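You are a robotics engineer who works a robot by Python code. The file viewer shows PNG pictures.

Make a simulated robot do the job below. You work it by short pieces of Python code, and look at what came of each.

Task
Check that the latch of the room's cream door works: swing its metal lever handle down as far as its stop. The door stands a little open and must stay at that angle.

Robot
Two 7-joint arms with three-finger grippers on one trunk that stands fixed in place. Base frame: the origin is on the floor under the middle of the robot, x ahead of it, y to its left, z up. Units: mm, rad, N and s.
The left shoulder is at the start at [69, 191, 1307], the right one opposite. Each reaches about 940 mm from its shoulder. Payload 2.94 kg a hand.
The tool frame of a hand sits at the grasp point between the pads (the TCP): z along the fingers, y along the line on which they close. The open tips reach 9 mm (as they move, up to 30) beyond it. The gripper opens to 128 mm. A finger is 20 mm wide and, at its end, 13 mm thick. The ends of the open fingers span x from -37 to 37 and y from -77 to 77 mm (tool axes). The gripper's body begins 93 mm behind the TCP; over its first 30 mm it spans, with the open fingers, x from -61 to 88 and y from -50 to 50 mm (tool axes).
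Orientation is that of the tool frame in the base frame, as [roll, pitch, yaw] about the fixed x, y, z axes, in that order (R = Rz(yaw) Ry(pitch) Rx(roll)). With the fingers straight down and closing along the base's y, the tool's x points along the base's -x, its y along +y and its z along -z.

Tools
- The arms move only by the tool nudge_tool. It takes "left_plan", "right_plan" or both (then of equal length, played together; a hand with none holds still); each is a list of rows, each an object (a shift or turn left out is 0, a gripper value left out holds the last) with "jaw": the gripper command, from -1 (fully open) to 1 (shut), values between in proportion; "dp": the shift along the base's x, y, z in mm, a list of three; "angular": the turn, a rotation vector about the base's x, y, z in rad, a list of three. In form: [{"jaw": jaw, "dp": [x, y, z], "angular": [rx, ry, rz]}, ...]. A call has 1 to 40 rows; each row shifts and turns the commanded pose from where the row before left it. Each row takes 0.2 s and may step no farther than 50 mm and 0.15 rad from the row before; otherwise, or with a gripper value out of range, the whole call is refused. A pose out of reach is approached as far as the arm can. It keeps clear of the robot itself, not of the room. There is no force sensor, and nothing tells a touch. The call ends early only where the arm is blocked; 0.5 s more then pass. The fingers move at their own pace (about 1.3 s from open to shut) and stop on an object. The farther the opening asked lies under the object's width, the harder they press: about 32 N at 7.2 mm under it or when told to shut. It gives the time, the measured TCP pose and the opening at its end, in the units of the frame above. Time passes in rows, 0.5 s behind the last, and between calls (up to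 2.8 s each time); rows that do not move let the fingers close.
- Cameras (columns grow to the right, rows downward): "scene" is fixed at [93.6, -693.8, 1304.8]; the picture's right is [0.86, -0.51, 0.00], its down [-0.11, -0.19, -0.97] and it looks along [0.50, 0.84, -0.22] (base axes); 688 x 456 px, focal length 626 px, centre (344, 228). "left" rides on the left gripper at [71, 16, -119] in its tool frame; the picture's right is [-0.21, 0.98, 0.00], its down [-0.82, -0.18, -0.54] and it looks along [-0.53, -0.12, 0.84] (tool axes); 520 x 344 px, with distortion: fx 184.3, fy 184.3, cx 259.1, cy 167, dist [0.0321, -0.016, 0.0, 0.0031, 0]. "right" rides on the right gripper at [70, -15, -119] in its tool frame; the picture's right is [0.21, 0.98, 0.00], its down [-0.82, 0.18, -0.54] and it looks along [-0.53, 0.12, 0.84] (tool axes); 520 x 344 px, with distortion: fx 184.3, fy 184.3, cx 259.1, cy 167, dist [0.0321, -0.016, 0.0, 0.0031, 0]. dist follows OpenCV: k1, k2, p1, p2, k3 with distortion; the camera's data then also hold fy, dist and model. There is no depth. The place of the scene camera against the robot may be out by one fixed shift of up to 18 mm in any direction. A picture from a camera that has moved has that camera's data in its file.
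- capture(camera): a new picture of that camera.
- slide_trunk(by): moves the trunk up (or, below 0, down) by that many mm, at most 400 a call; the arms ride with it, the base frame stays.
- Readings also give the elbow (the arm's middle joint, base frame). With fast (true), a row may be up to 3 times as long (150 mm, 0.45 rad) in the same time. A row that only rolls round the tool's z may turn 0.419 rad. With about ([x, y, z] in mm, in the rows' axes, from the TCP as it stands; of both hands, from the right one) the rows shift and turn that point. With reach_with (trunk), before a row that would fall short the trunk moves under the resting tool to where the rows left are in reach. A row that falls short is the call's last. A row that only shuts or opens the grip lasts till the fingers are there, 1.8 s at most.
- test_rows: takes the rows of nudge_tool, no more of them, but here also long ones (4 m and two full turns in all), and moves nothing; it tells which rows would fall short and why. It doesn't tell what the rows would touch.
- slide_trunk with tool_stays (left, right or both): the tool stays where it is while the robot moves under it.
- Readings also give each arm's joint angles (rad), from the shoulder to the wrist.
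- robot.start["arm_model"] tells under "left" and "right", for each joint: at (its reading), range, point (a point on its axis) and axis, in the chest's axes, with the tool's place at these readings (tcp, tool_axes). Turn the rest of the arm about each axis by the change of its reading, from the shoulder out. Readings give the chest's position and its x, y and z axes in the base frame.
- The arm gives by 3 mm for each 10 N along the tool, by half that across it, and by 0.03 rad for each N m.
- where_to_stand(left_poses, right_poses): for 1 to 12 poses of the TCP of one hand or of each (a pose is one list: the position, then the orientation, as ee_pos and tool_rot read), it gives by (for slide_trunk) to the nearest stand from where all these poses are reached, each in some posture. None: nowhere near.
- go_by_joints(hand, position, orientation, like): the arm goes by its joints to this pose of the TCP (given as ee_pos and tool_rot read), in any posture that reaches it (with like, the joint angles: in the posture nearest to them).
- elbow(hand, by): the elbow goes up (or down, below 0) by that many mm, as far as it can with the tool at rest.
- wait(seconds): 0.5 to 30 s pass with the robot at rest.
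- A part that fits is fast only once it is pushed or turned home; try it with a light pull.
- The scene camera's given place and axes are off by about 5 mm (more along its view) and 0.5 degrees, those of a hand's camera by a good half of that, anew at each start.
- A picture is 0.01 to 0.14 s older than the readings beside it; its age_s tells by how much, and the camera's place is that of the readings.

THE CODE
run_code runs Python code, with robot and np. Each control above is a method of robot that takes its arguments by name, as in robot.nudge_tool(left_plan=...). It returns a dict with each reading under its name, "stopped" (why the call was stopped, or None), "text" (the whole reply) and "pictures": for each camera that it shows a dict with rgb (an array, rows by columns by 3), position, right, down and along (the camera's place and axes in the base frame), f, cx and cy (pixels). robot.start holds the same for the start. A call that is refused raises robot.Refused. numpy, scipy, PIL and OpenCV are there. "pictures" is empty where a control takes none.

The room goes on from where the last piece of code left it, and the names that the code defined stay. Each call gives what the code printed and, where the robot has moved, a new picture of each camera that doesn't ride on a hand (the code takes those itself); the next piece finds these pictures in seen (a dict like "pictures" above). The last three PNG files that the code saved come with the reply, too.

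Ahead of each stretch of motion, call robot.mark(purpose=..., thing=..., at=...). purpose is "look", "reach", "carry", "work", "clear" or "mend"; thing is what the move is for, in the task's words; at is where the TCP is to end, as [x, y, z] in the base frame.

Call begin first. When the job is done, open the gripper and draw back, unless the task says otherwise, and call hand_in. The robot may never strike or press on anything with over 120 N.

Request:
begin()

```text
The code runs in /workdir/runs/start0.
time_s: 0.0
left_ee_pos: [482.1, 77.8, 1156.8]
left_tool_rot: [-3.141, 0.0, -3.141]
left_opening: 127.8
left_joint angles: [1.778, 1.072, -1.126, 1.977, -1.395, 1.672, -1.822]
left_elbow: [370.2, 392.6, 1358.2]
right_ee_pos: [399.4, -361.3, 1223.3]
right_tool_rot: [-3.141, -0.001, -3.141]
right_opening: 128.1
right_joint angles: [0.471, 2.03, 0.061, 2.037, 2.063, -1.555, 0.579]
right_elbow: [103.3, -520.6, 1451.1]
trunk travel left (down, up): [-498.0, 49.0]
chest position: [21.6, 0.6, 1295.4]
chest axes: [[0.9536, 0.0, -0.3012], [0.0, 1.0, 0.0], [0.3012, 0.0, 0.9536]]
at 0 s; pictures: scene
```

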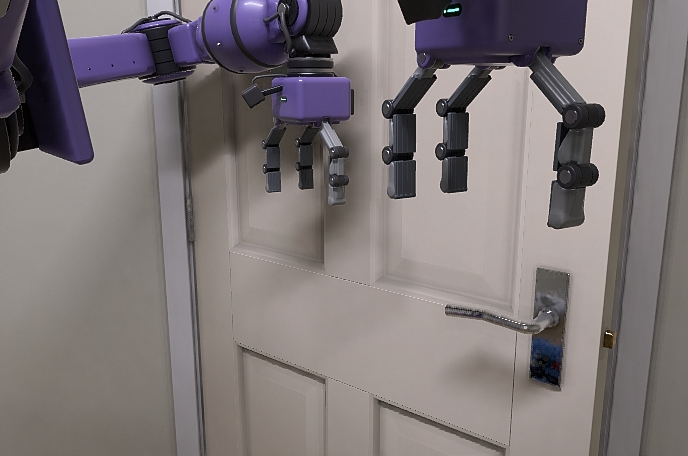

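```python
from PIL import Image
import json
print(robot.start.keys())
print(robot.start['arm_model'])
P0={}
for c in ['scene','left','right']:
    r=robot.capture(camera=c)
    p=r['pictures'][c]
    P0[c]=p
    print(c,{k:v for k,v in p.items() if k!='rgb'})
    im=Image.fromarray(p['rgb']); im=im.resize((im.width*2,im.height*2),Image.LANCZOS); im.save(f'{c}0.png')
print(r['text'])
```

```text
dict_keys(['stopped', 'text', 'time_s', 'left_ee_pos', 'left_tool_rot', 'left_opening', 'left_joint angles', 'left_elbow', 'right_ee_pos', 'right_tool_rot', 'right_opening', 'right_joint angles', 'right_elbow', 'trunk travel left (down, up)', 'chest position', 'chest axes', 'pictures', 'arm_model'])
{'left': {'at': [1.77884, 1.07111, -1.12521, 1.97693, -1.39469, 1.67168, -1.8223], 'range': [[-1.15192, 2.96706], [-0.40143, 2.56563], [-2.56563, 2.56563], [0.03491, 2.51327], [-2.86234, 2.86234], [-2.00713, 2.00713], [-3.00197, 3.00197]], 'point': [[20.0, 125.6, 0.0], [41.1, 190.9, 24.9], [117.7, 258.8, 62.8], [313.0, 392.9, 161.8], [361.8, 297.5, 194.4], [409.0, 77.4, 233.5], [425.5, 77.4, 181.0]], 'axis': [[0.0, -0.9553, -0.2955], [-0.2066, -0.2892, 0.9347], [-0.7017, -0.622, -0.3475], [0.4803, -0.0527, -0.8755], [-0.2063, 0.9634, -0.1711], [0.9235, 0.2496, 0.2914], [-0.3011, 0.0004, 0.9536]], 'slides': [False, False, False, False, False, False, False], 'tcp': [480.6, 77.3, 6.5], 'tool_axes': [[-0.9536, -0.0008, -0.3011], [-0.0006, 1.0, -0.0006], [0.3011, -0.0004, -0.9536]]}, 'right': {'at': [0.47089, 2.03069, 0.06144, 2.03662, 2.06333, -1.55561, 0.57945], 'range': [[-1.15192, 2.96706], [-0.40143, 2.56563], [-2.56563, 2.56563], [0.03491, 2.51327], [-2.86234, 2.86234], [-2.00713, 2.00713], [-3.00197, 3.00197]], 'point': [[20.0, -125.6, 0.0], [29.8, -197.9, 2.2], [21.9, -296.3, 48.9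], [30.5, -521.0, 172.8], [126.9, -485.1, 217.1], [310.2, -360.1, 271.5], [326.8, -360.1, 219.1]], 'axis': [[0.0, -0.9553, 0.2955], [-0.8911, -0.1341, -0.4335], [-0.0722, -0.9012, 0.4273], [-0.5017, 0.4031, 0.7654], [0.8026, 0.547, 0.2381], [0.5216, -0.8371, 0.165], [0.3017, 0.0001, -0.9534]], 'slides': [False, False, False, False, False, False, False], 'tcp': [382.0, -360.1, 44.6], 'tool_axes': [[-0.9534, 0.0007, -0.3017], [0.0006, 1.0, 0.0003], [0.3017, 0.0001, -0.9534]]}}
scene {'position': array([  93.6, -693.8, 1304.8]), 'right': array([ 0.8596, -0.5109,  0.    ]), 'down': array([-0.1139, -0.1916, -0.9749]), 'along': array([ 0.4981,  0.838 , -0.2229]), 'f': 626.4, 'cx': 344.0, 'cy': 228.0, 'age_s': 0.053}
left {'position': array([ 411.9,   93.6, 1276.6]), 'right': array([2.147e-01, 9.767e-01, 9.000e-04]), 'down': array([ 0.8213, -0.181 ,  0.5412]), 'along': array([ 0.5287, -0.1155, -0.8409]), 'f': 184.3, 'cx': 259.1, 'cy': 167.0, 'fy': 184.3, 'dist': array([ 0.0321, -0.016 ,  0.    ,  0.0031,  0.    ]), 'model': 'radial', 'age_s': 0.028}
right {'position': array([ 329. , -376.3, 1341.7]), 'right': array([-2.126e-01,  9.772e-01, -1.000e-04]), 'down': array([0.8211, 0.1786, 0.5421]), 'along': array([ 0.5298,  0.1152, -0.8403]), 'f': 184.3, 'cx': 259.1, 'cy': 167.0, 'fy': 184.3, 'dist': array([ 0.0321, -0.016 ,  0.    ,  0.0031,  0.    ]), 'model': 'radial', 'age_s': 0.024}
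taken
at 0 s; pictures: scene0.png, left0.png, right0.png
```

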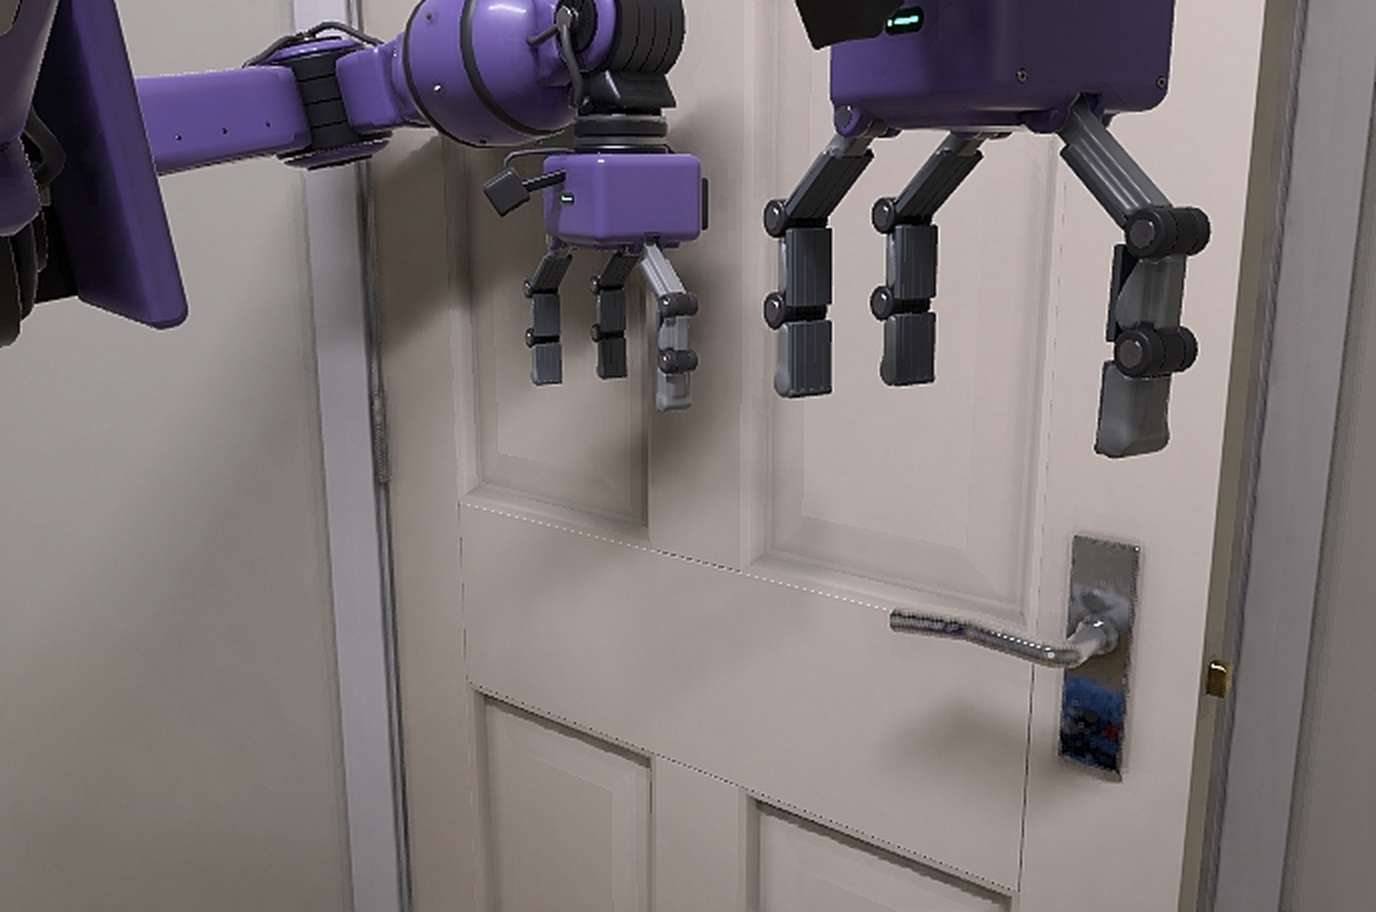

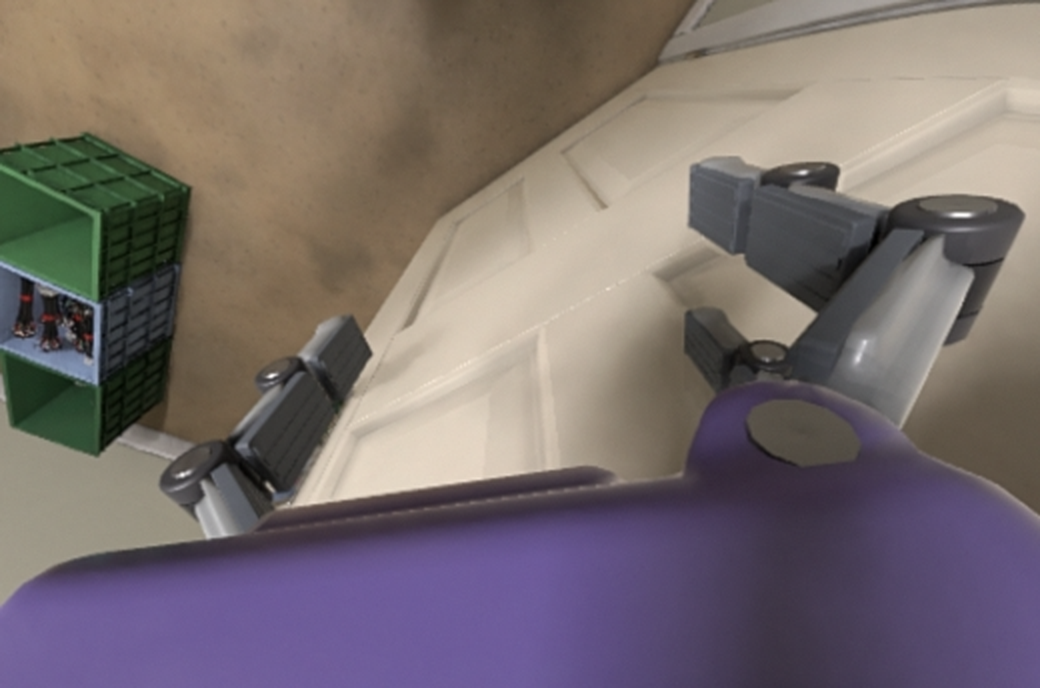

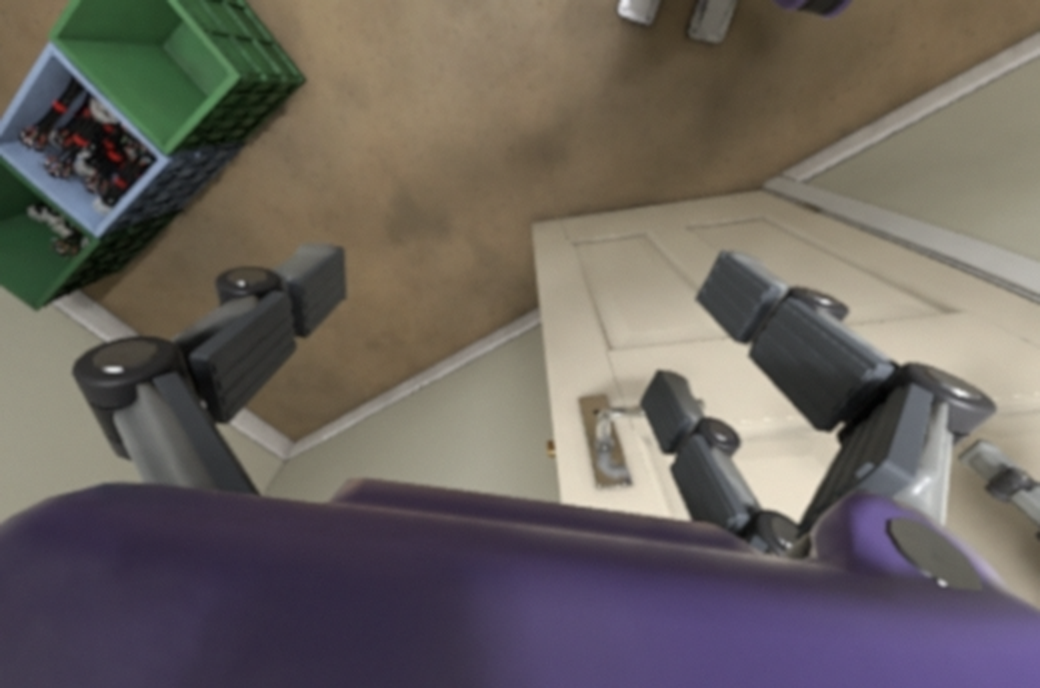

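```python
import cv2
from PIL import ImageDraw
def crop(p,box,s,name,grid=10):
    im=Image.fromarray(p['rgb']).crop(box); im=im.resize((im.width*s,im.height*s),Image.BICUBIC)
    d=ImageDraw.Draw(im)
    for x in range((box[0]//grid+1)*grid,box[2],grid):
        X=(x-box[0]+.5)*s; d.line([(X,0),(X,8)],fill='red'); d.text((X+2,8),str(x),fill='red')
    for y in range((box[1]//grid+1)*grid,box[3],grid):
        Y=(y-box[1]+.5)*s; d.line([(0,Y),(8,Y)],fill='red'); d.text((10,Y-4),str(y),fill='red')
    im.save(name)
def ray(p,u,v):
    if 'dist' in p:
        K=np.array([[p['f'],0,p['cx']],[0,p['fy'],p['cy']],[0,0,1.]])
        x,y=cv2.undistortPointsIter(np.array([[[u,v]]],float),K,np.array(p['dist']),None,None,(3,100,1e-9))[0,0]
    else: x,y=(u-p['cx'])/p['f'],(v-p['cy'])/p['f']
    d=p['right']*x+p['down']*y+p['along']; return np.array(p['position']),d/np.linalg.norm(d)
def proj(p,X):
    d=np.array(X,float)-p['position']; M=np.array([p['right'],p['down'],p['along']]).T
    c=np.linalg.solve(M,d)
    if 'dist' in p:
        K=np.array([[p['f'],0,p['cx']],[0,p['fy'],p['cy']],[0,0,1.]])
        return cv2.projectPoints(c[None],np.zeros(3),np.zeros(3),K,np.array(p['dist']))[0][0,0]
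    return np.array([p['cx']+p['f']*c[0]/c[2],p['cy']+p['f']*c[1]/c[2]])
def tri(obs):
    A=np.zeros((3,3));b=np.zeros(3);rs=[ray(*o) for o in obs]
    for o,d in rs:
        M=np.eye(3)-np.outer(d,d);A+=M;b+=M@o
    X=np.linalg.solve(A,b)
    return X.round(1),[round(np.linalg.norm(np.cross(X-o,d)),1) for o,d in rs]
crop(P0['scene'],(430,250,640,410),6,'a.png')
crop(P0['right'],(255,170,375,260),10,'b.png')
```

```text
at 0 s; pictures: a.png, b.png
```

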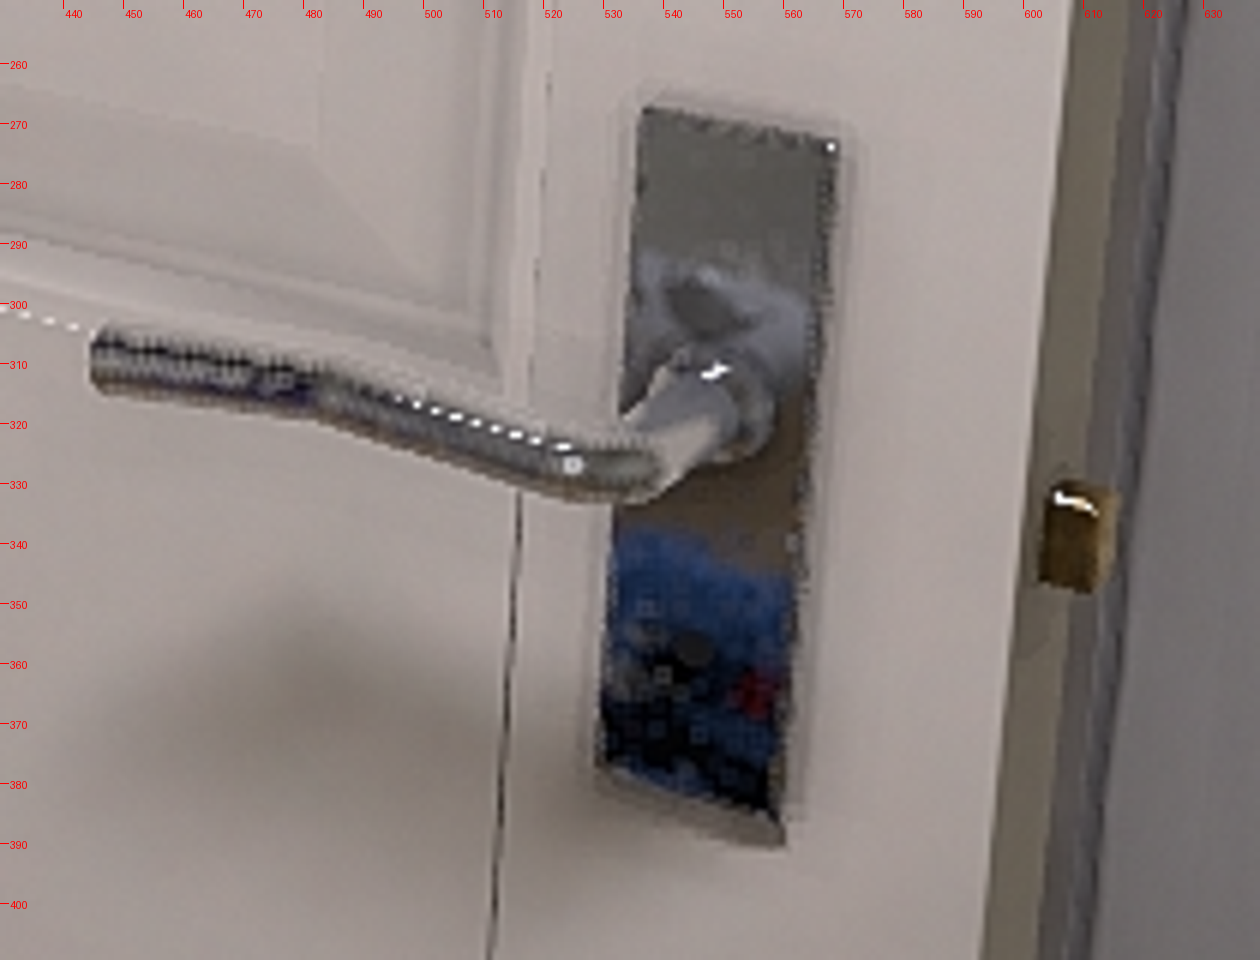

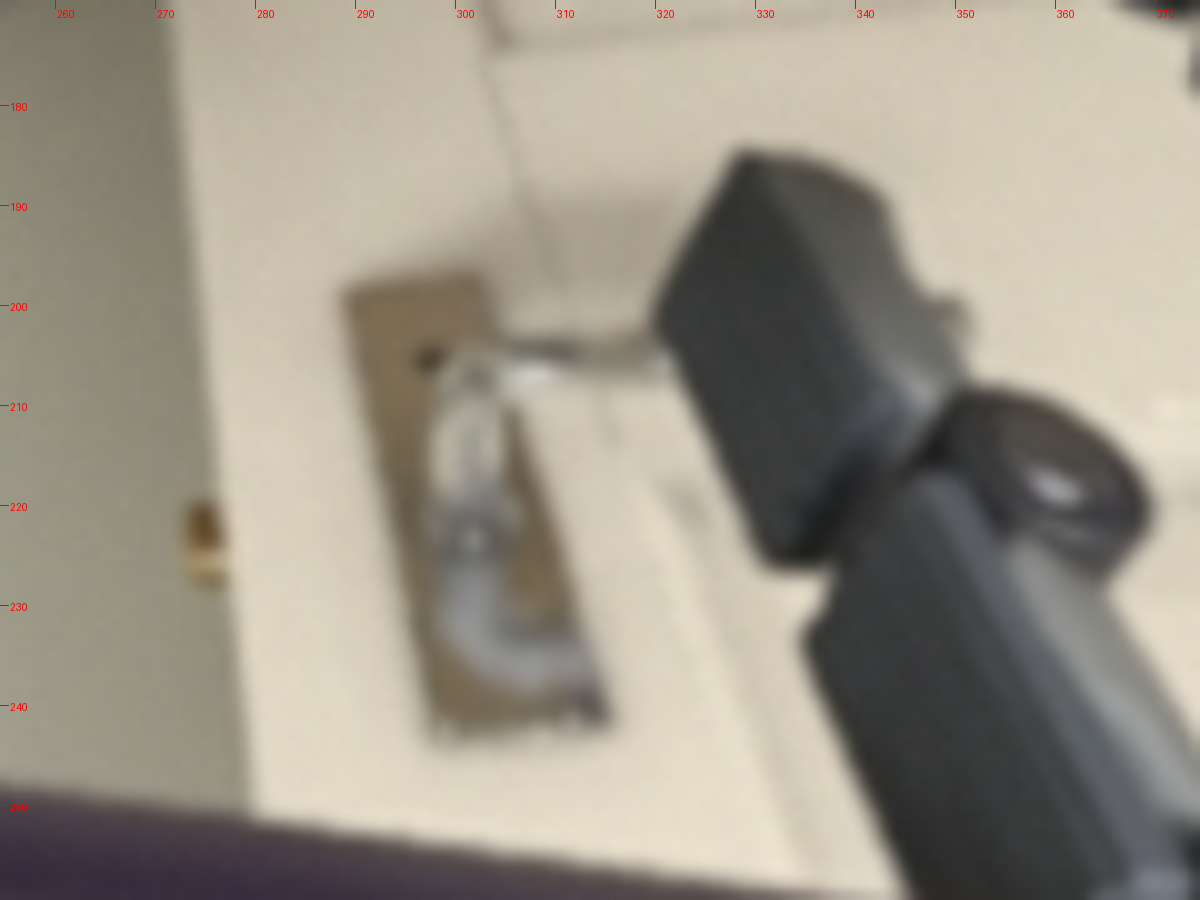

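```python
S,Rr,L=P0['scene'],P0['right'],P0['left']
pts={'TL':((536.5,267),(316,242)),'TR':((569,273),(297.5,244)),'BL':((528.8,377.5),(302.5,196.7)),'BR':((560,388),(288.7,198.5)),
'latch':((609,339),(275,224)),'hub':((549,317),(302,222)),'elbow':((533,328),(301.5,206)),'tip':((445,309.5),(351,202))}
for k,(a,b) in pts.items(): print(k,tri([(S,*a),(Rr,*b)]))
def onz(p,u,v,z):
    o,d=ray(p,u,v); return (o+d*(z-o[2])/d[2]).round(1)
print('door bottom R',onz(Rr,266,111.5,8),onz(Rr,381,95.5,8))
print('door bottom L',onz(L,220,108,8),onz(L,330,33,8))
# panel corners
print(tri([(S,230,252),(L,521,40)]))
print('lower right panel TR', tri([(S,509,446),(Rr,305,174)]))
print('lower left panel TL', tri([(S,235,341),(Rr,479,156),(L,401,43)]))
print('lower left panel TR', tri([(S,326,377),(L,303,104)]))
print('upper right panel BL', tri([(S,371,285),(L,273,163)]))
print('upper left panel BR', tri([(S,324,274),(L,326,136)]))
```

```text
TL (array([ 666.3, -177.9, 1085. ]), [np.float64(7.1), np.float64(7.1)])
TR (array([ 682.9, -214.4, 1084.2]), [np.float64(6.1), np.float64(6.1)])
BL (array([ 660.1, -182.6,  943. ]), [np.float64(7.6), np.float64(7.6)])
BR (array([ 679.1, -216.7,  938.2]), [np.float64(7.1), np.float64(7.1)])
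latch (array([ 716.6, -252.4, 1006.9]), [np.float64(6.1), np.float64(6.1)])
hub (array([ 675.2, -194.9, 1024.3]), [np.float64(7.1), np.float64(7.1)])
elbow (array([ 618.8, -218.7, 1029.8]), [np.float64(8.8), np.float64(8.8)])
tip (array([ 580.6, -111.9, 1027.7]), [np.float64(6.3), np.float64(6.3)])
door bottom R [ 695.2 -246.3    8. ] [429.2 490.9   8. ]
door bottom L [ 688.5 -237.7    8. ] [434.7 488.    8. ]
(array([ 481.9,  404.7, 1000.1]), [np.float64(12.6), np.float64(12.6)])
lower right panel TR (array([ 651.8, -158.9,  837.3]), [np.float64(11.9), np.float64(11.9)])
lower left panel TL (array([471.7, 361.5, 831.2]), [np.float64(9.7), np.float64(7.4), np.float64(7.4)])
lower left panel TR (array([557.3, 168.3, 819.3]), [np.float64(11.7), np.float64(11.7)])
upper right panel BL (array([ 592.3,   78.3, 1000.2]), [np.float64(8.6), np.float64(8.6)])
upper left panel BR (array([ 560. ,  170.4, 1000.1]), [np.float64(8.5), np.float64(8.5)])
at 0 s; pictures: none, as the robot has not moved
```

```python
from scipy.spatial.transform import Rotation as Rot
def Rof(rpy): return Rot.from_euler('xyz',rpy)
def frame(yaw):
    n=np.array([np.cos(yaw),np.sin(yaw),0]); t=np.array([-np.sin(yaw),np.cos(yaw),0]); return n,t,Rot.from_matrix(np.array([t,[0,0,1],n]).T)
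def rows_between(p0,R0,p1,R1,N,j0=None,j1=None,smooth=True):
    s=np.linspace(0,1,N+1)
    if smooth: s=0.35*s+0.65*(1-np.cos(np.pi*s))/2
    rv=(R1*R0.inv()).as_rotvec(); rows=[]
    for i in range(N):
        ds=s[i+1]-s[i]; r={'dp':((np.array(p1)-p0)*ds).tolist(),'angular':(rv*ds).tolist()}
        if j1 is not None: r['jaw']=float(j0+(j1-j0)*s[i+1])
        rows.append(r)
    return rows
def arc_rows(p,hub,n,a0,a1,N):
    rows=[];cur=np.array(p,float)
    for i in range(N):
        rv=-n*(a1-a0)/N; nxt=hub+Rot.from_rotvec(rv).apply(cur-hub)
        rows.append({'dp':(nxt-cur).tolist(),'angular':rv.tolist()});cur=nxt
    return rows,cur
n,t,RG=frame(np.radians(19.6))
p0=np.array(robot.start['right_ee_pos']);R0=Rof(robot.start['right_tool_rot'])
hub=np.array([619,-219,1026.]);G=hub+t*68;pre=G-110*n
print(G,pre,RG.as_euler('xyz'),np.linalg.norm((RG*R0.inv()).as_rotvec()))
rows=rows_between(p0,R0,pre,RG,21,-1,-0.1)
a,_=arc_rows(G,hub,n,0,np.radians(60),8)
r=robot.test_rows(right_plan=rows+rows_between(pre,RG,G,RG,5)+a); print(r['text'])
r=robot.test_rows(right_plan=rows); print(r)
```

```text
[ 596.18929326 -154.94009321 1026.        ] [ 492.56297345 -191.83976588 1026.        ] [1.57079633 0.         1.91288086] 1.910725349887516
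every row is in reach
{'stopped': None, 'text': 'every row is in reach', 'every row is in reach': '', 'pictures': {}}
at 0 s; pictures: scene
```

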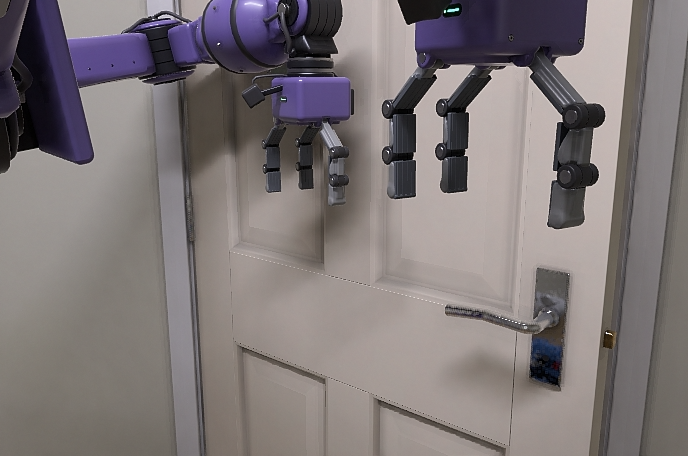

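```python
robot.mark(purpose='reach',thing="the door's metal lever handle",at=pre.tolist())
r=robot.nudge_tool(right_plan=rows); print(r['text'])
cmd_p=pre.copy();cmd_R=RG
def snap(tag):
    out={}
    for c in ['right','scene']:
        out[c]=robot.capture(camera=c)['pictures'][c]
    im=Image.fromarray(out['right']['rgb']); im.resize((im.width*2,im.height*2),Image.LANCZOS).save(f'right{tag}.png')
    return out
P1=snap(1)
```

```text
time_s: 5.3
left_ee_pos: [482.1, 77.8, 1156.7]
left_tool_rot: [-3.141, 0.0, -3.141]
left_opening: 127.8
left_joint angles: [1.777, 1.07, -1.126, 1.976, -1.396, 1.67, -1.824]
left_elbow: [368.3, 391.0, 1356.9]
right_ee_pos: [493.8, -191.4, 1026.0]
right_tool_rot: [1.571, -0.001, 1.914]
right_opening: 70.5
right_joint angles: [0.588, 1.372, -1.148, 2.283, 1.991, 0.969, 0.571]
right_elbow: [150.3, -538.7, 1196.2]
right joints allow a turn about the tool's z of: [3.665, -3.665]
trunk travel left (down, up): [-498.0, 49.0]
chest position: [21.1, -0.7, 1295.2]
chest axes: [[0.9541, 0.0, -0.2993], [0.0, 1.0, 0.0], [0.2993, 0.0, 0.9541]]
at 5 s; pictures: scene, right1.png
```

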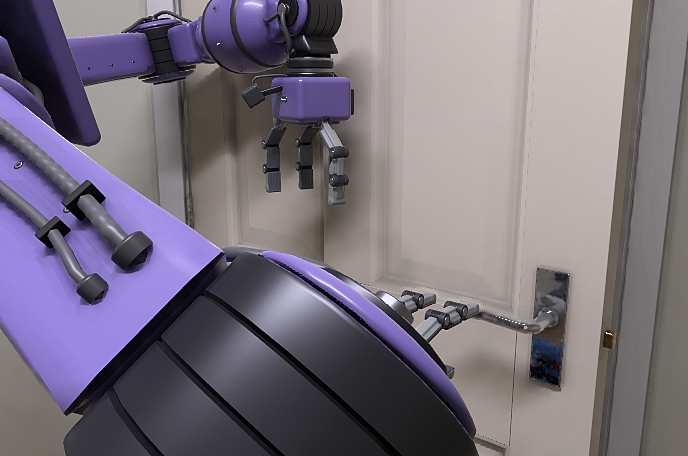

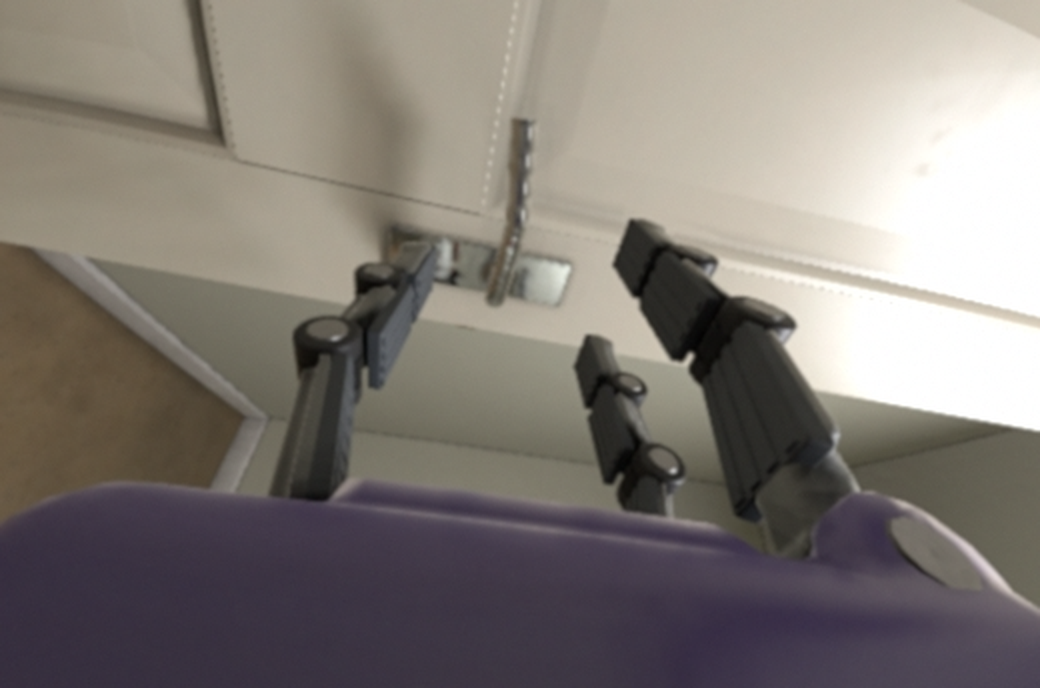

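```python
print({k:v for k,v in P1['right'].items() if k!='rgb'})
crop(P1['right'],(180,45,310,175),8,'a.png')
crop(P1['scene'],(370,250,640,410),5,'b.png')
```

```text
{'position': array([ 357. , -166.3, 1010.3]), 'right': array([-0.0735,  0.204 ,  0.9762]), 'down': array([-0.2344, -0.9549,  0.1819]), 'along': array([ 0.9694, -0.2154,  0.118 ]), 'f': 184.3, 'cx': 259.1, 'cy': 167.0, 'fy': 184.3, 'dist': array([ 0.0321, -0.016 ,  0.    ,  0.0031,  0.    ]), 'model': 'radial', 'age_s': 0.045}
at 5 s; pictures: a.png, b.png
```

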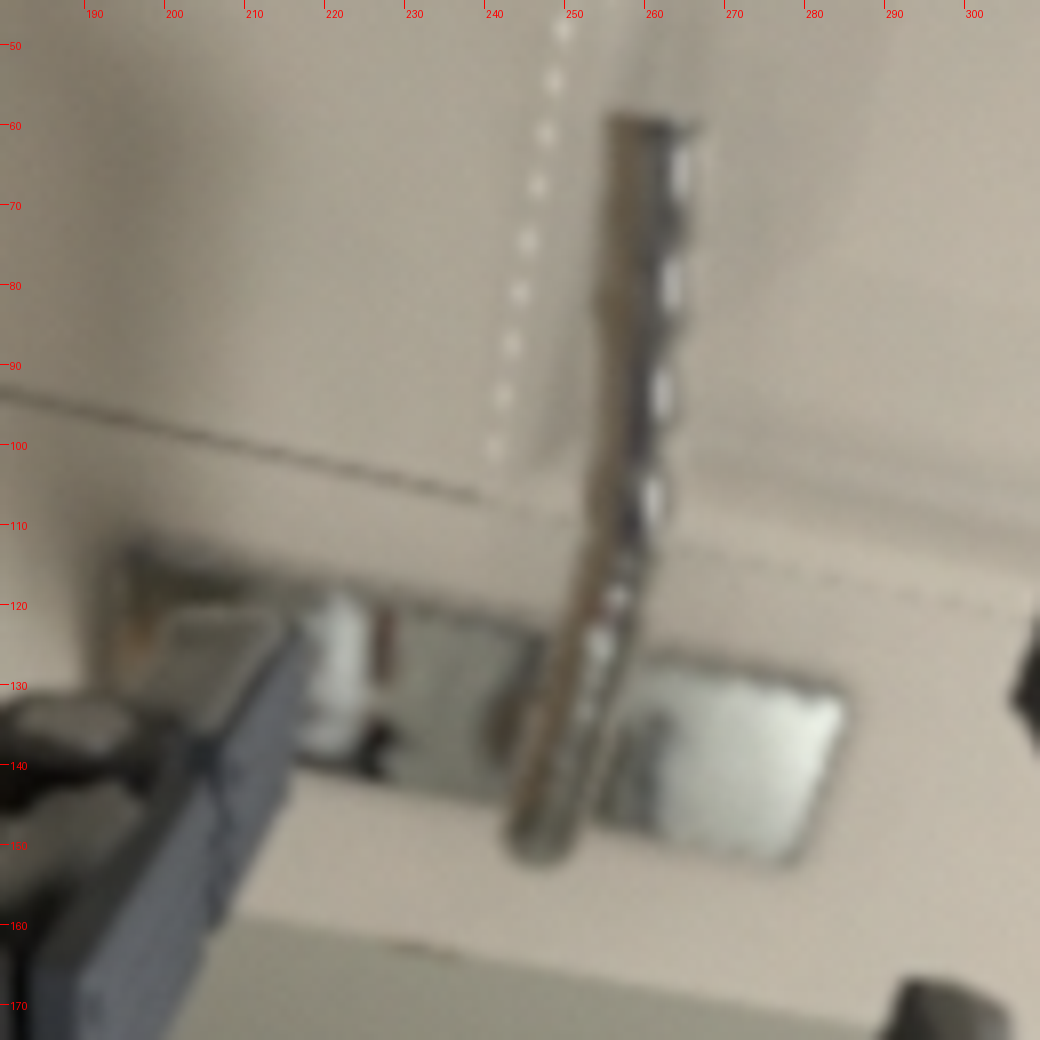

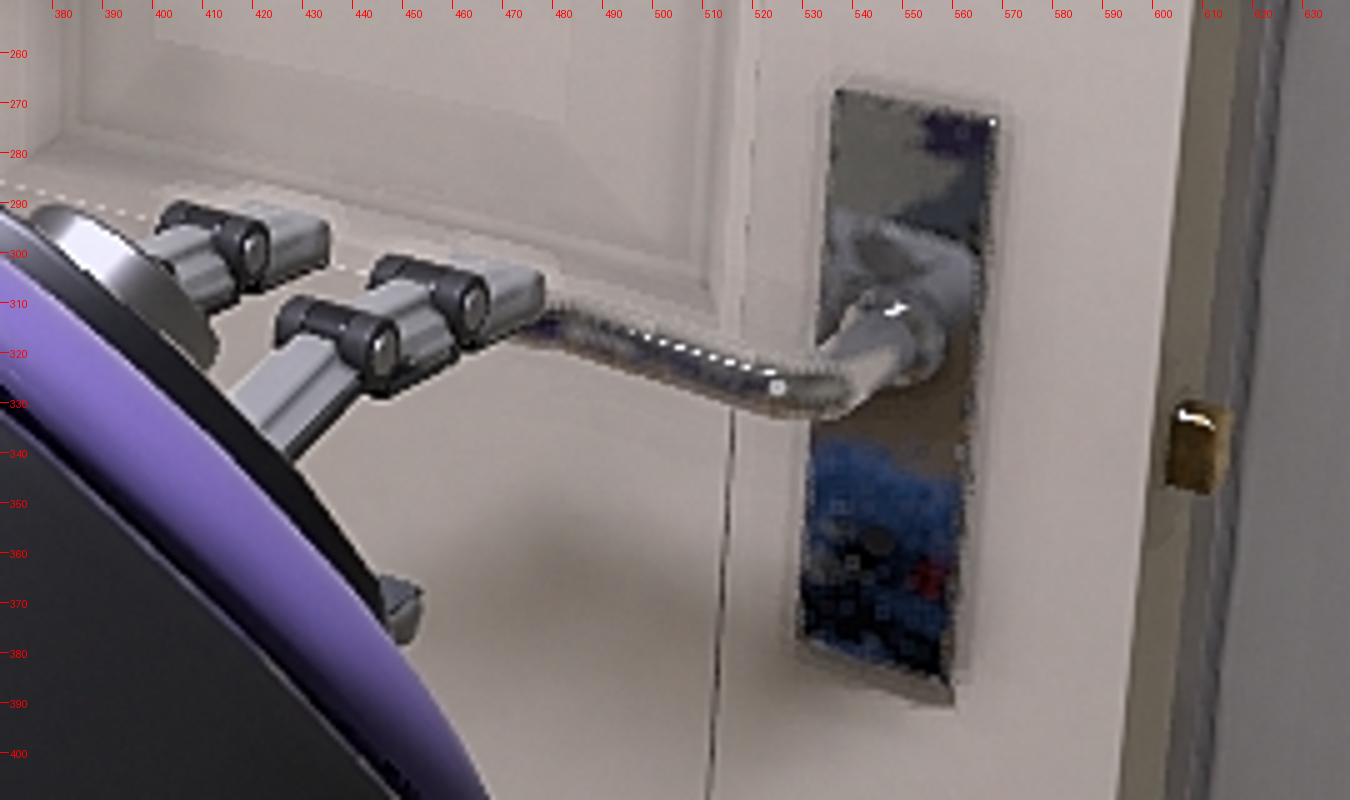

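```python
from scipy.optimize import least_squares
R1=P1['right']
def adj(p,dpos,drot,local):
    q=dict(p);M=np.array([p['right'],p['down'],p['along']]).T
    q['position']=np.array(p['position'])+(M@dpos if local else dpos)
    M2=M@Rot.from_rotvec(drot).as_matrix(); q['right'],q['down'],q['along']=M2.T; return q
pl=np.array(robot.start['left_ee_pos']);Rl=Rof(robot.start['left_tool_rot'])
known=[(p0+R0.apply([0,-70.5,9]),(566.5,224.5)),(p0+R0.apply([27,70.5,9]),(402,196.5)),(p0+R0.apply([-27,70.5,9]),(454,190.5)),
(pl+Rl.apply([0,-70.5,9]),(337,204)),(pl+Rl.apply([27,70.5,9]),(273,191.5)),(pl+Rl.apply([-27,70.5,9]),(305.5,188.5))]
for X,uv in known: print(proj(S,X).round(1),uv)
# door coordinates: s along t, z, w out of the door
obs={ # name: (list of (cam,u,v,sigma)), plane offset or None
'TL':([('S',536.5,267,.7),('R0',316,242,.7),('R1',286,131,.7)],4),
'TR':([('S',569,273,.7),('R0',297.5,244,.7),('R1',279,153,.7)],4),
'BL':([('S',528.8,377.5,1),('R0',302.5,196.7,.7),('R1',195,113.5,1.5)],4),
'BR':([('S',560,388,1.5),('R0',288.7,198.5,.7)],4),
'tip':([('S',445,309.5,.8),('R0',351,202,1.2),('R1',261,60,.8)],None),
'elbow':([('S',533,328,2),('R0',301.5,206,1.5),('R1',247,148,1.5)],None),
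'hub':([('S',549,317,1),('R0',302,222,1.2),('R1',249.5,136.5,2)],8),
'lrTR':([('S',509,446,1.5),('R0',305,174.5,1),('R1',117.3,79,1)],0),
'llTL':([('S',235,341,1.5),('R0',479,156,1.5),('L',401,43,1.5)],0),
'llTR':([('S',326,377,1.5),('L',303,104,1.5)],0),
'urBL':([('S',371,285,1.5),('L',273,163,1.5)],0),
'ulBR':([('S',324,274,1.5),('L',326,136,1.5)],0),
'botR':([('R0',266,111.5,1),('L',220,108,1)],0),
'botL':([('R0',381,95.5,1.5),('L',330,33,1.5)],0),
}
names=list(obs);base={'S':S,'R0':Rr,'R1':R1,'L':L}
X0=np.array([tri([(base[c],u,v) for c,u,v,_ in obs[k][0]])[0] for k in names])
def cams(x):
    return {'S':adj(S,x[0:3],x[3:6],False),'R0':adj(Rr,x[6:9],x[9:12],True),'R1':adj(R1,x[6:9],x[9:12],True),'L':adj(L,x[12:15],x[15:18],True)}
def res(x,verbose=False):
    C=cams(x);yaw,d=x[18:20];nn=np.array([np.cos(yaw),np.sin(yaw),0]);X=x[20:].reshape(-1,3);D=dict(zip(names,X))
    r=list(x[0:3]/11)+list(x[3:6]/.007)+list(x[6:9]/2)+list(x[9:12]/.004)+list(x[12:15]/2)+list(x[15:18]/.004)
    for k in names:
        for c,u,v,s in obs[k][0]:
            e=proj(C[c],D[k])-(u,v); r+=list(e/s)
            if verbose: print(k,c,e.round(1),end='; ')
        if obs[k][1] is not None: r.append((d-nn@D[k]-obs[k][1])/1.5)
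    for Xk,uv in known:
        e=proj(C['S'],Xk)-uv; r+=list(e/2)
        if verbose: print('f',e.round(1),end='; ')
    r+=[(D['TL'][2]-D['TR'][2])/.7,(D['BL'][2]-D['BR'][2])/.7,(D['botR'][2]-8)/6,(D['botL'][2]-8)/6,(D['lrTR'][2]-D['llTL'][2])/1,(D['lrTR'][2]-D['llTR'][2])/1,(D['urBL'][2]-D['ulBR'][2])/1]
    r+=list((D['TL']-D['BL'])[:2]/.7)+list((D['TR']-D['BR'])[:2]/.7)
    return np.array(r)
sol=least_squares(res,np.r_[np.zeros(18),np.radians(19.6),572,X0.ravel()],x_scale='jac',loss='soft_l1',f_scale=1.5)
x=sol.x;res(x,True);print();print(x[:18].round(3),np.degrees(x[18]),x[19],sol.cost)
C=cams(x);n,t,RG=frame(x[18]);D=dict(zip(names,x[20:].reshape(-1,3)))
for k in names: print(k,D[k].round(1),'s',(t@D[k]).round(1),'w',(x[19]-n@D[k]).round(1))
```

```text
[550.2 233. ] (566.5, 224.5)
[386.5 201.9] (402, 196.5)
[439.8 195.9] (454, 190.5)
[325.4 208.4] (337, 204)
[262.7 194.4] (273, 191.5)
[295.6 191.3] (305.5, 188.5)
TL S [-0.1 -0.3]; TL R0 [0.2 0.2]; TL R1 [-0.5  0.7]; TR S [ 0.4 -0.1]; TR R0 [ 0.4 -0.4]; TR R1 [-0.2 -0.1]; BL S [-0.2  0.3]; BL R0 [0.3 0.4]; BL R1 [-0.4 -1. ]; BR S [-0.2 -0.6]; BR R0 [ 0.1 -0.1]; tip S [0.5 0.4]; tip R0 [-0.1 -0.9]; tip R1 [ 0.5 -0.2]; elbow S [-1.  -0.1]; elbow R0 [0.3 1.9]; elbow R1 [-0.9  0.7]; hub S [-0.2 -0.5]; hub R0 [-0.6 -0.8]; hub R1 [-1.2  0.7]; lrTR S [-1.1  1. ]; lrTR R0 [-1.7  0.9]; lrTR R1 [ 0.2 -0.2]; llTL S [1.8 1.9]; llTL R0 [1.  0.3]; llTL L [1.6 1. ]; llTR S [-1.4 -0.5]; llTR L [-1.   1.2]; urBL S [-0.4 -0. ]; urBL L [-0.6 -0.2]; ulBR S [-0.4 -0.8]; ulBR L [-0.9 -0.8]; botR R0 [ 0.4 -0.1]; botR L [0.1 1. ]; botL R0 [-0.9 -0. ]; botL L [ 0.2 -0.8]; f [-0.2  0.9]; f [ 0.2 -0.3]; f [0.1 0.1]; f [-0.6  0.7]; f [ 0.2 -0.3]; f [ 0.2 -0.3]; 
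[-1.4388e+01 -1.7220e+00 -2.9800e+00 -0.0000e+00 -3.0000e-03 -1.0000e-03
 -1.6500e-01  9.2800e-01 -7.0700e-01 -3.0000e-03  0.0000e+00  1.0000e-03
 -9.9000e-01  8.0000e-01  2.6400e-01 -3.0000e-03 -0.0000e+00  1.0000e-03] 19.929830751583957 575.3960650202449 14.152018372753547
TL [ 669.1 -169.3 1079.9] s -387.2 w 4.0
TR [ 683.1 -208.4 1080. ] s -428.8 w 4.2
BL [ 669.2 -169.5  929.2] s -387.5 w 4.1
BR [ 683.2 -208.5  929.1] s -428.8 w 4.2
tip [ 585.6  -97.6 1015.6] s -291.4 w 58.2
elbow [ 629.2 -204.9 1018.9] s -407.1 w 53.8
hub [ 673.2 -191.  1020.3] s -409.0 w 7.6
lrTR [ 664.9 -145.7  817. ] s -363.6 w 0.0
llTL [473.6 379.1 817. ] s 195.0 w 0.9
llTR [551.  168.9 816.9] s -29.1 w -0.1
urBL [ 583.8   79.  1000.2] s -124.7 w -0.4
ulBR [ 551.1  170.1 1000.2] s -27.9 w -0.7
botR [ 699.5 -241.8    6.8] s -465.7 w 0.2
botL [435.5 487.3   8.8] s 309.7 w -0.1
at 5 s; pictures: none, as the robot has not moved
```

```python
dd=x[19]
def onw(p,u,v,w):
    o,d=ray(p,u,v); X=o+d*((dd-w)-n@o)/(n@d); return X
for w in (52,56,60):
    print('w',w)
    print(' R1',[(round(t@X,1),round(X[2],1)) for X in [onw(C['R1'],u,v,w) for u,v in [(261,60),(260.2,70),(259.6,80),(258.8,90),(258,100),(257,110),(254.7,120),(252.3,130),(249.5,140),(247,148)]]])
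    print(' S ',[(round(t@X,1),round(X[2],1)) for X in [onw(C['S'],u,v,w) for u,v in [(445,309.5),(460,311.5),(470,313),(480,314.5),(490,317),(500,320),(510,323.5),(520,326.5),(530,328.5)]]])
print('R0',[[(round(t@X,1),round(X[2],1)) for X in [onw(C['R0'],u,v,w) for u,v in [(306,206),(312,205.5),(319,205),(350,202)]]] for w in (52,56,60)])
```

```text
w 52
 R1 [(np.float64(-292.1), np.float64(1015.3)), (np.float64(-302.1), np.float64(1016.6)), (np.float64(-312.6), np.float64(1018.3)), (np.float64(-323.8), np.float64(1019.8)), (np.float64(-335.7), np.float64(1021.4)), (np.float64(-348.4), np.float64(1022.8)), (np.float64(-362.2), np.float64(1022.6)), (np.float64(-377.0), np.float64(1022.2)), (np.float64(-392.9), np.float64(1021.3)), (np.float64(-406.5), np.float64(1020.1))]
 S  [(np.float64(-287.1), np.float64(1013.4)), (np.float64(-309.3), np.float64(1015.9)), (np.float64(-323.6), np.float64(1017.3)), (np.float64(-337.7), np.float64(1018.6)), (np.float64(-351.5), np.float64(1018.7)), (np.float64(-365.0), np.float64(1018.0)), (np.float64(-378.3), np.float64(1016.8)), (np.float64(-391.3), np.float64(1016.2)), (np.float64(-404.0), np.float64(1016.9))]
w 56
 R1 [(np.float64(-291.8), np.float64(1015.2)), (np.float64(-301.7), np.float64(1016.5)), (np.float64(-312.1), np.float64(1018.1)), (np.float64(-323.1), np.float64(1019.6)), (np.float64(-334.8), np.float64(1021.2)), (np.float64(-347.2), np.float64(1022.6)), (np.float64(-360.9), np.float64(1022.4)), (np.float64(-375.4), np.float64(1022.0)), (np.float64(-391.1), np.float64(1021.1)), (np.float64(-404.4), np.float64(1019.9))]
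 S  [(np.float64(-289.4), np.float64(1015.1)), (np.float64(-311.4), np.float64(1017.6)), (np.float64(-325.7), np.float64(1018.9)), (np.float64(-339.7), np.float64(1020.3)), (np.float64(-353.4), np.float64(1020.3)), (np.float64(-366.9), np.float64(1019.7)), (np.float64(-380.1), np.float64(1018.4)), (np.float64(-393.0), np.float64(1017.9)), (np.float64(-405.6), np.float64(1018.5))]
w 60
 R1 [(np.float64(-291.6), np.float64(1015.1)), (np.float64(-301.3), np.float64(1016.4)), (np.float64(-311.5), np.float64(1018.0)), (np.float64(-322.4), np.float64(1019.5)), (np.float64(-333.8), np.float64(1021.0)), (np.float64(-346.1), np.float64(1022.4)), (np.float64(-359.5), np.float64(1022.2)), (np.float64(-373.8), np.float64(1021.8)), (np.float64(-389.2), np.float64(1020.9)), (np.float64(-402.3), np.float64(1019.8))]
 S  [(np.float64(-291.7), np.float64(1016.8)), (np.float64(-313.6), np.float64(1019.2)), (np.float64(-327.8), np.float64(1020.6)), (np.float64(-341.7), np.float64(1021.9)), (np.float64(-355.3), np.float64(1022.0)), (np.float64(-368.7), np.float64(1021.3)), (np.float64(-381.9), np.float64(1020.1)), (np.float64(-394.7), np.float64(1019.5)), (np.float64(-407.2), np.float64(1020.2))]
R0 [[(np.float64(-395.7), np.float64(1012.3)), (np.float64(-381.2), np.float64(1012.5)), (np.float64(-364.5), np.float64(1012.9)), (np.float64(-291.4), np.float64(1012.2))], [(np.float64(-396.5), np.float64(1016.2)), (np.float64(-382.2), np.float64(1016.3)), (np.float64(-365.7), np.float64(1016.8)), (np.float64(-293.4), np.float64(1016.1))], [(np.float64(-397.3), np.float64(1020.0)), (np.float64(-383.2), np.float64(1020.2)), (np.float64(-366.9), np.float64(1020.6)), (np.float64(-295.5), np.float64(1020.0))]]
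at 5 s; pictures: none, as the robot has not moved
```

```python
def W(s,z,w): return t*s+n*(dd-w)+np.array([0,0,z])
G=W(-342,1021.2,68); RG2=Rot.from_rotvec(-n*0.03)*RG
AX=W(-408,1020,68)
print(G,AX)
robot.mark(purpose='reach',thing="the door's metal lever handle",at=G.tolist())
r=robot.nudge_tool(right_plan=rows_between(cmd_p,cmd_R,G,RG2,7,-0.1,0.3)); print(r['text'])
cmd_p,cmd_R=G.copy(),RG2
P2=snap(2)
crop(P2['scene'],(430,250,640,410),5,'b.png')
c2=adj(P2['right'],x[6:9],x[9:12],True)
im=Image.fromarray(P2['right']['rgb']).resize((1560,1032),Image.BICUBIC);d=ImageDraw.Draw(im)
for X in [D['TL'],D['TR'],D['BL'],D['BR'],D['tip'],W(-315,1019,59),W(-342,1022,59),W(-369,1021.5,59),W(-408,1020,57)]:
    u,v=(proj(c2,X)+.5)*3; d.ellipse([u-3,v-3,u+3,v+3],fill='red')
im.save('right2.png')
```

```text
[ 593.58573043 -148.56226785 1021.2       ] [ 616.0830884  -210.60957951 1020.        ]
time_s: 7.7
left_ee_pos: [482.1, 77.9, 1156.8]
left_tool_rot: [-3.141, 0.0, -3.141]
left_opening: 127.8
left_joint angles: [1.778, 1.072, -1.124, 1.977, -1.395, 1.672, -1.822]
left_elbow: [369.1, 393.8, 1356.9]
right_ee_pos: [593.9, -146.9, 1020.8]
right_tool_rot: [1.572, 0.026, 1.914]
right_opening: 49.2
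right_joint angles: [0.805, 1.178, -1.136, 2.065, 2.18, 0.85, 0.452]
right_elbow: [215.6, -496.1, 1153.9]
right joints allow a turn about the tool's z of: [3.665, -4.014]
trunk travel left (down, up): [-498.0, 49.0]
chest position: [21.4, 1.2, 1294.0]
chest axes: [[0.9534, 0.0, -0.3016], [0.0, 1.0, 0.0], [0.3016, 0.0, 0.9534]]
at 8 s; pictures: scene, b.png, right2.png
```

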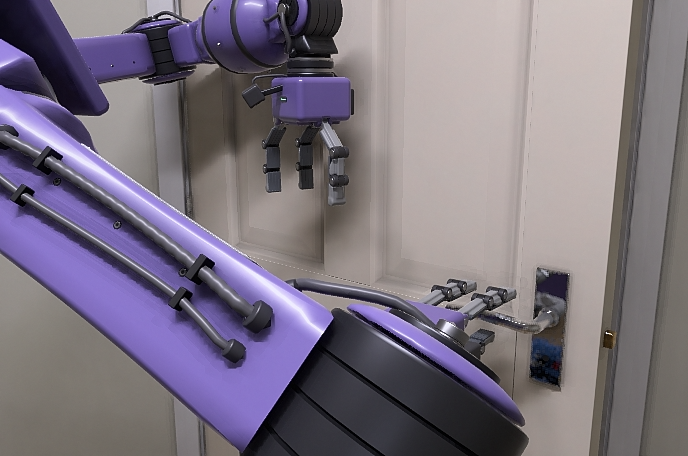

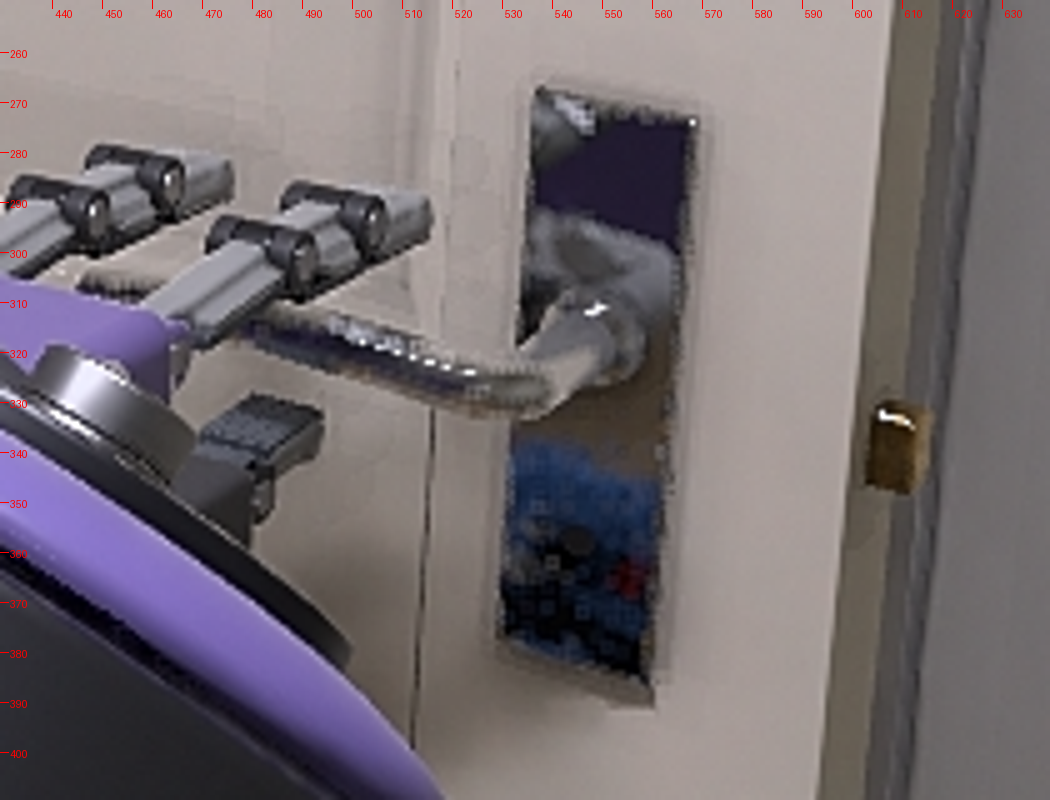

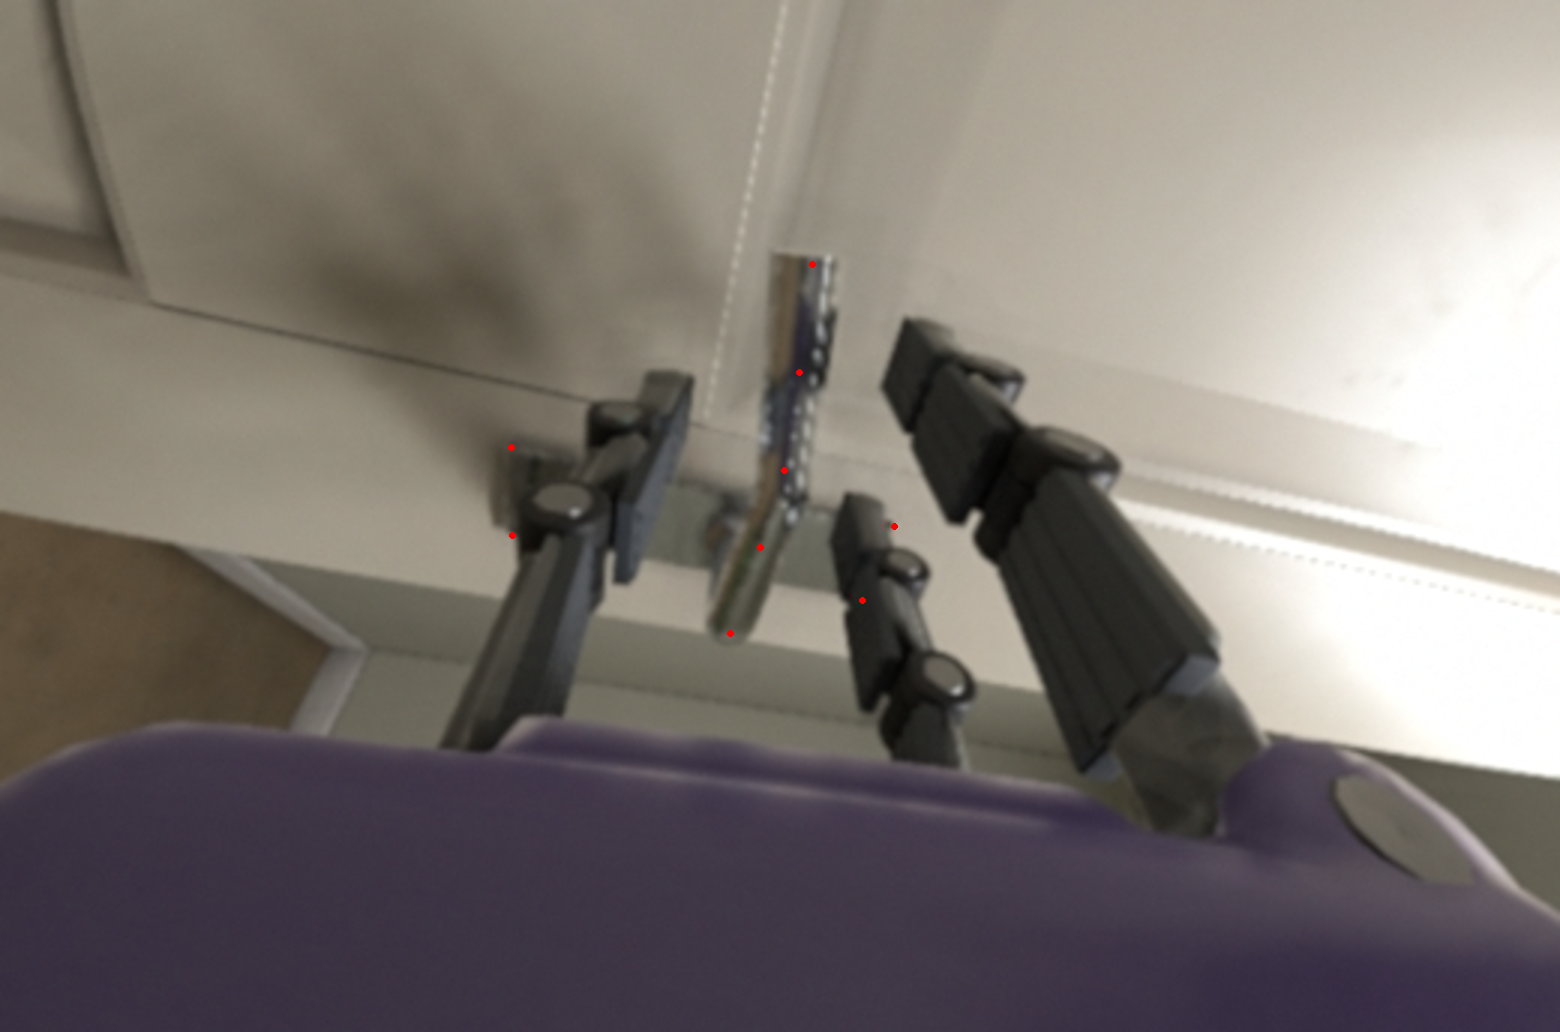

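```python
robot.mark(purpose='reach',thing="the door's metal lever handle",at=G.tolist())
r=robot.nudge_tool(right_plan=[{'jaw':1}]); print(r['text'])
rg=r
P3=snap(3)
crop(P3['scene'],(430,250,640,410),5,'b.png')
def shift(a,b,box):
    A=cv2.cvtColor(a['rgb'],cv2.COLOR_RGB2GRAY).astype(np.float32);B=cv2.cvtColor(b['rgb'],cv2.COLOR_RGB2GRAY).astype(np.float32)
    A=cv2.GaussianBlur(A,(0,0),1);B=cv2.GaussianBlur(B,(0,0),1)
    x0,y0,x1,y1=box;M=np.array([[1,0,x0],[0,1,y0]],np.float32)
    cc,M=cv2.findTransformECC(A[y0:y1,x0:x1],B,M,cv2.MOTION_TRANSLATION,(3,100,1e-6),None,1)
    return round(cc,3),(M[:,2]-[x0,y0]).round(2)
def edge(p,rows=(120,160,200,240)):
    g=p['rgb'].astype(float).mean(2);out=[]
    for v in rows:
        u0=int(round(632-(v)*0.0965));seg=g[v-3:v+4,u0-9:u0+7].mean(0);dv=-np.diff(seg);i=dv.argmax();w=np.clip(dv[max(i-2,0):i+3],0,None)
        out.append(round(u0-9+max(i-2,0)+.5+(w*np.arange(len(w))).sum()/w.sum(),2))
    return out
print(edge(S),edge(P3['scene']))
print('px per mm of door swing',(proj(C['S'],W(-466,1150,1))-proj(C['S'],W(-466,1150,0))))
```

```text
time_s: 8.2
left_ee_pos: [481.9, 78.0, 1156.8]
left_tool_rot: [-3.141, 0.0, -3.141]
left_opening: 127.8
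left_joint angles: [1.778, 1.072, -1.124, 1.977, -1.395, 1.672, -1.822]
left_elbow: [369.1, 393.8, 1356.9]
right_ee_pos: [594.3, -148.8, 1022.7]
right_tool_rot: [1.569, 0.042, 1.914]
right_opening: 15.0
right_joint angles: [0.806, 1.18, -1.138, 2.065, 2.18, 0.852, 0.438]
right_elbow: [213.9, -496.1, 1155.8]
right joints allow a turn about the tool's z of: [3.665, -4.014]
trunk travel left (down, up): [-498.0, 49.0]
chest position: [21.1, 1.4, 1294.1]
chest axes: [[0.9535, 0.0, -0.3012], [0.0, 1.0, -0.0001], [0.3012, 0.0001, 0.9535]]
[np.float64(620.7), np.float64(616.83), np.float64(612.97), np.float64(609.13)] [np.float64(620.66), np.float64(616.8), np.float64(612.93), np.float64(609.1)]
px per mm of door swing [-0.27793361  0.14070033]
at 8 s; pictures: scene, right3.png, b.png
```

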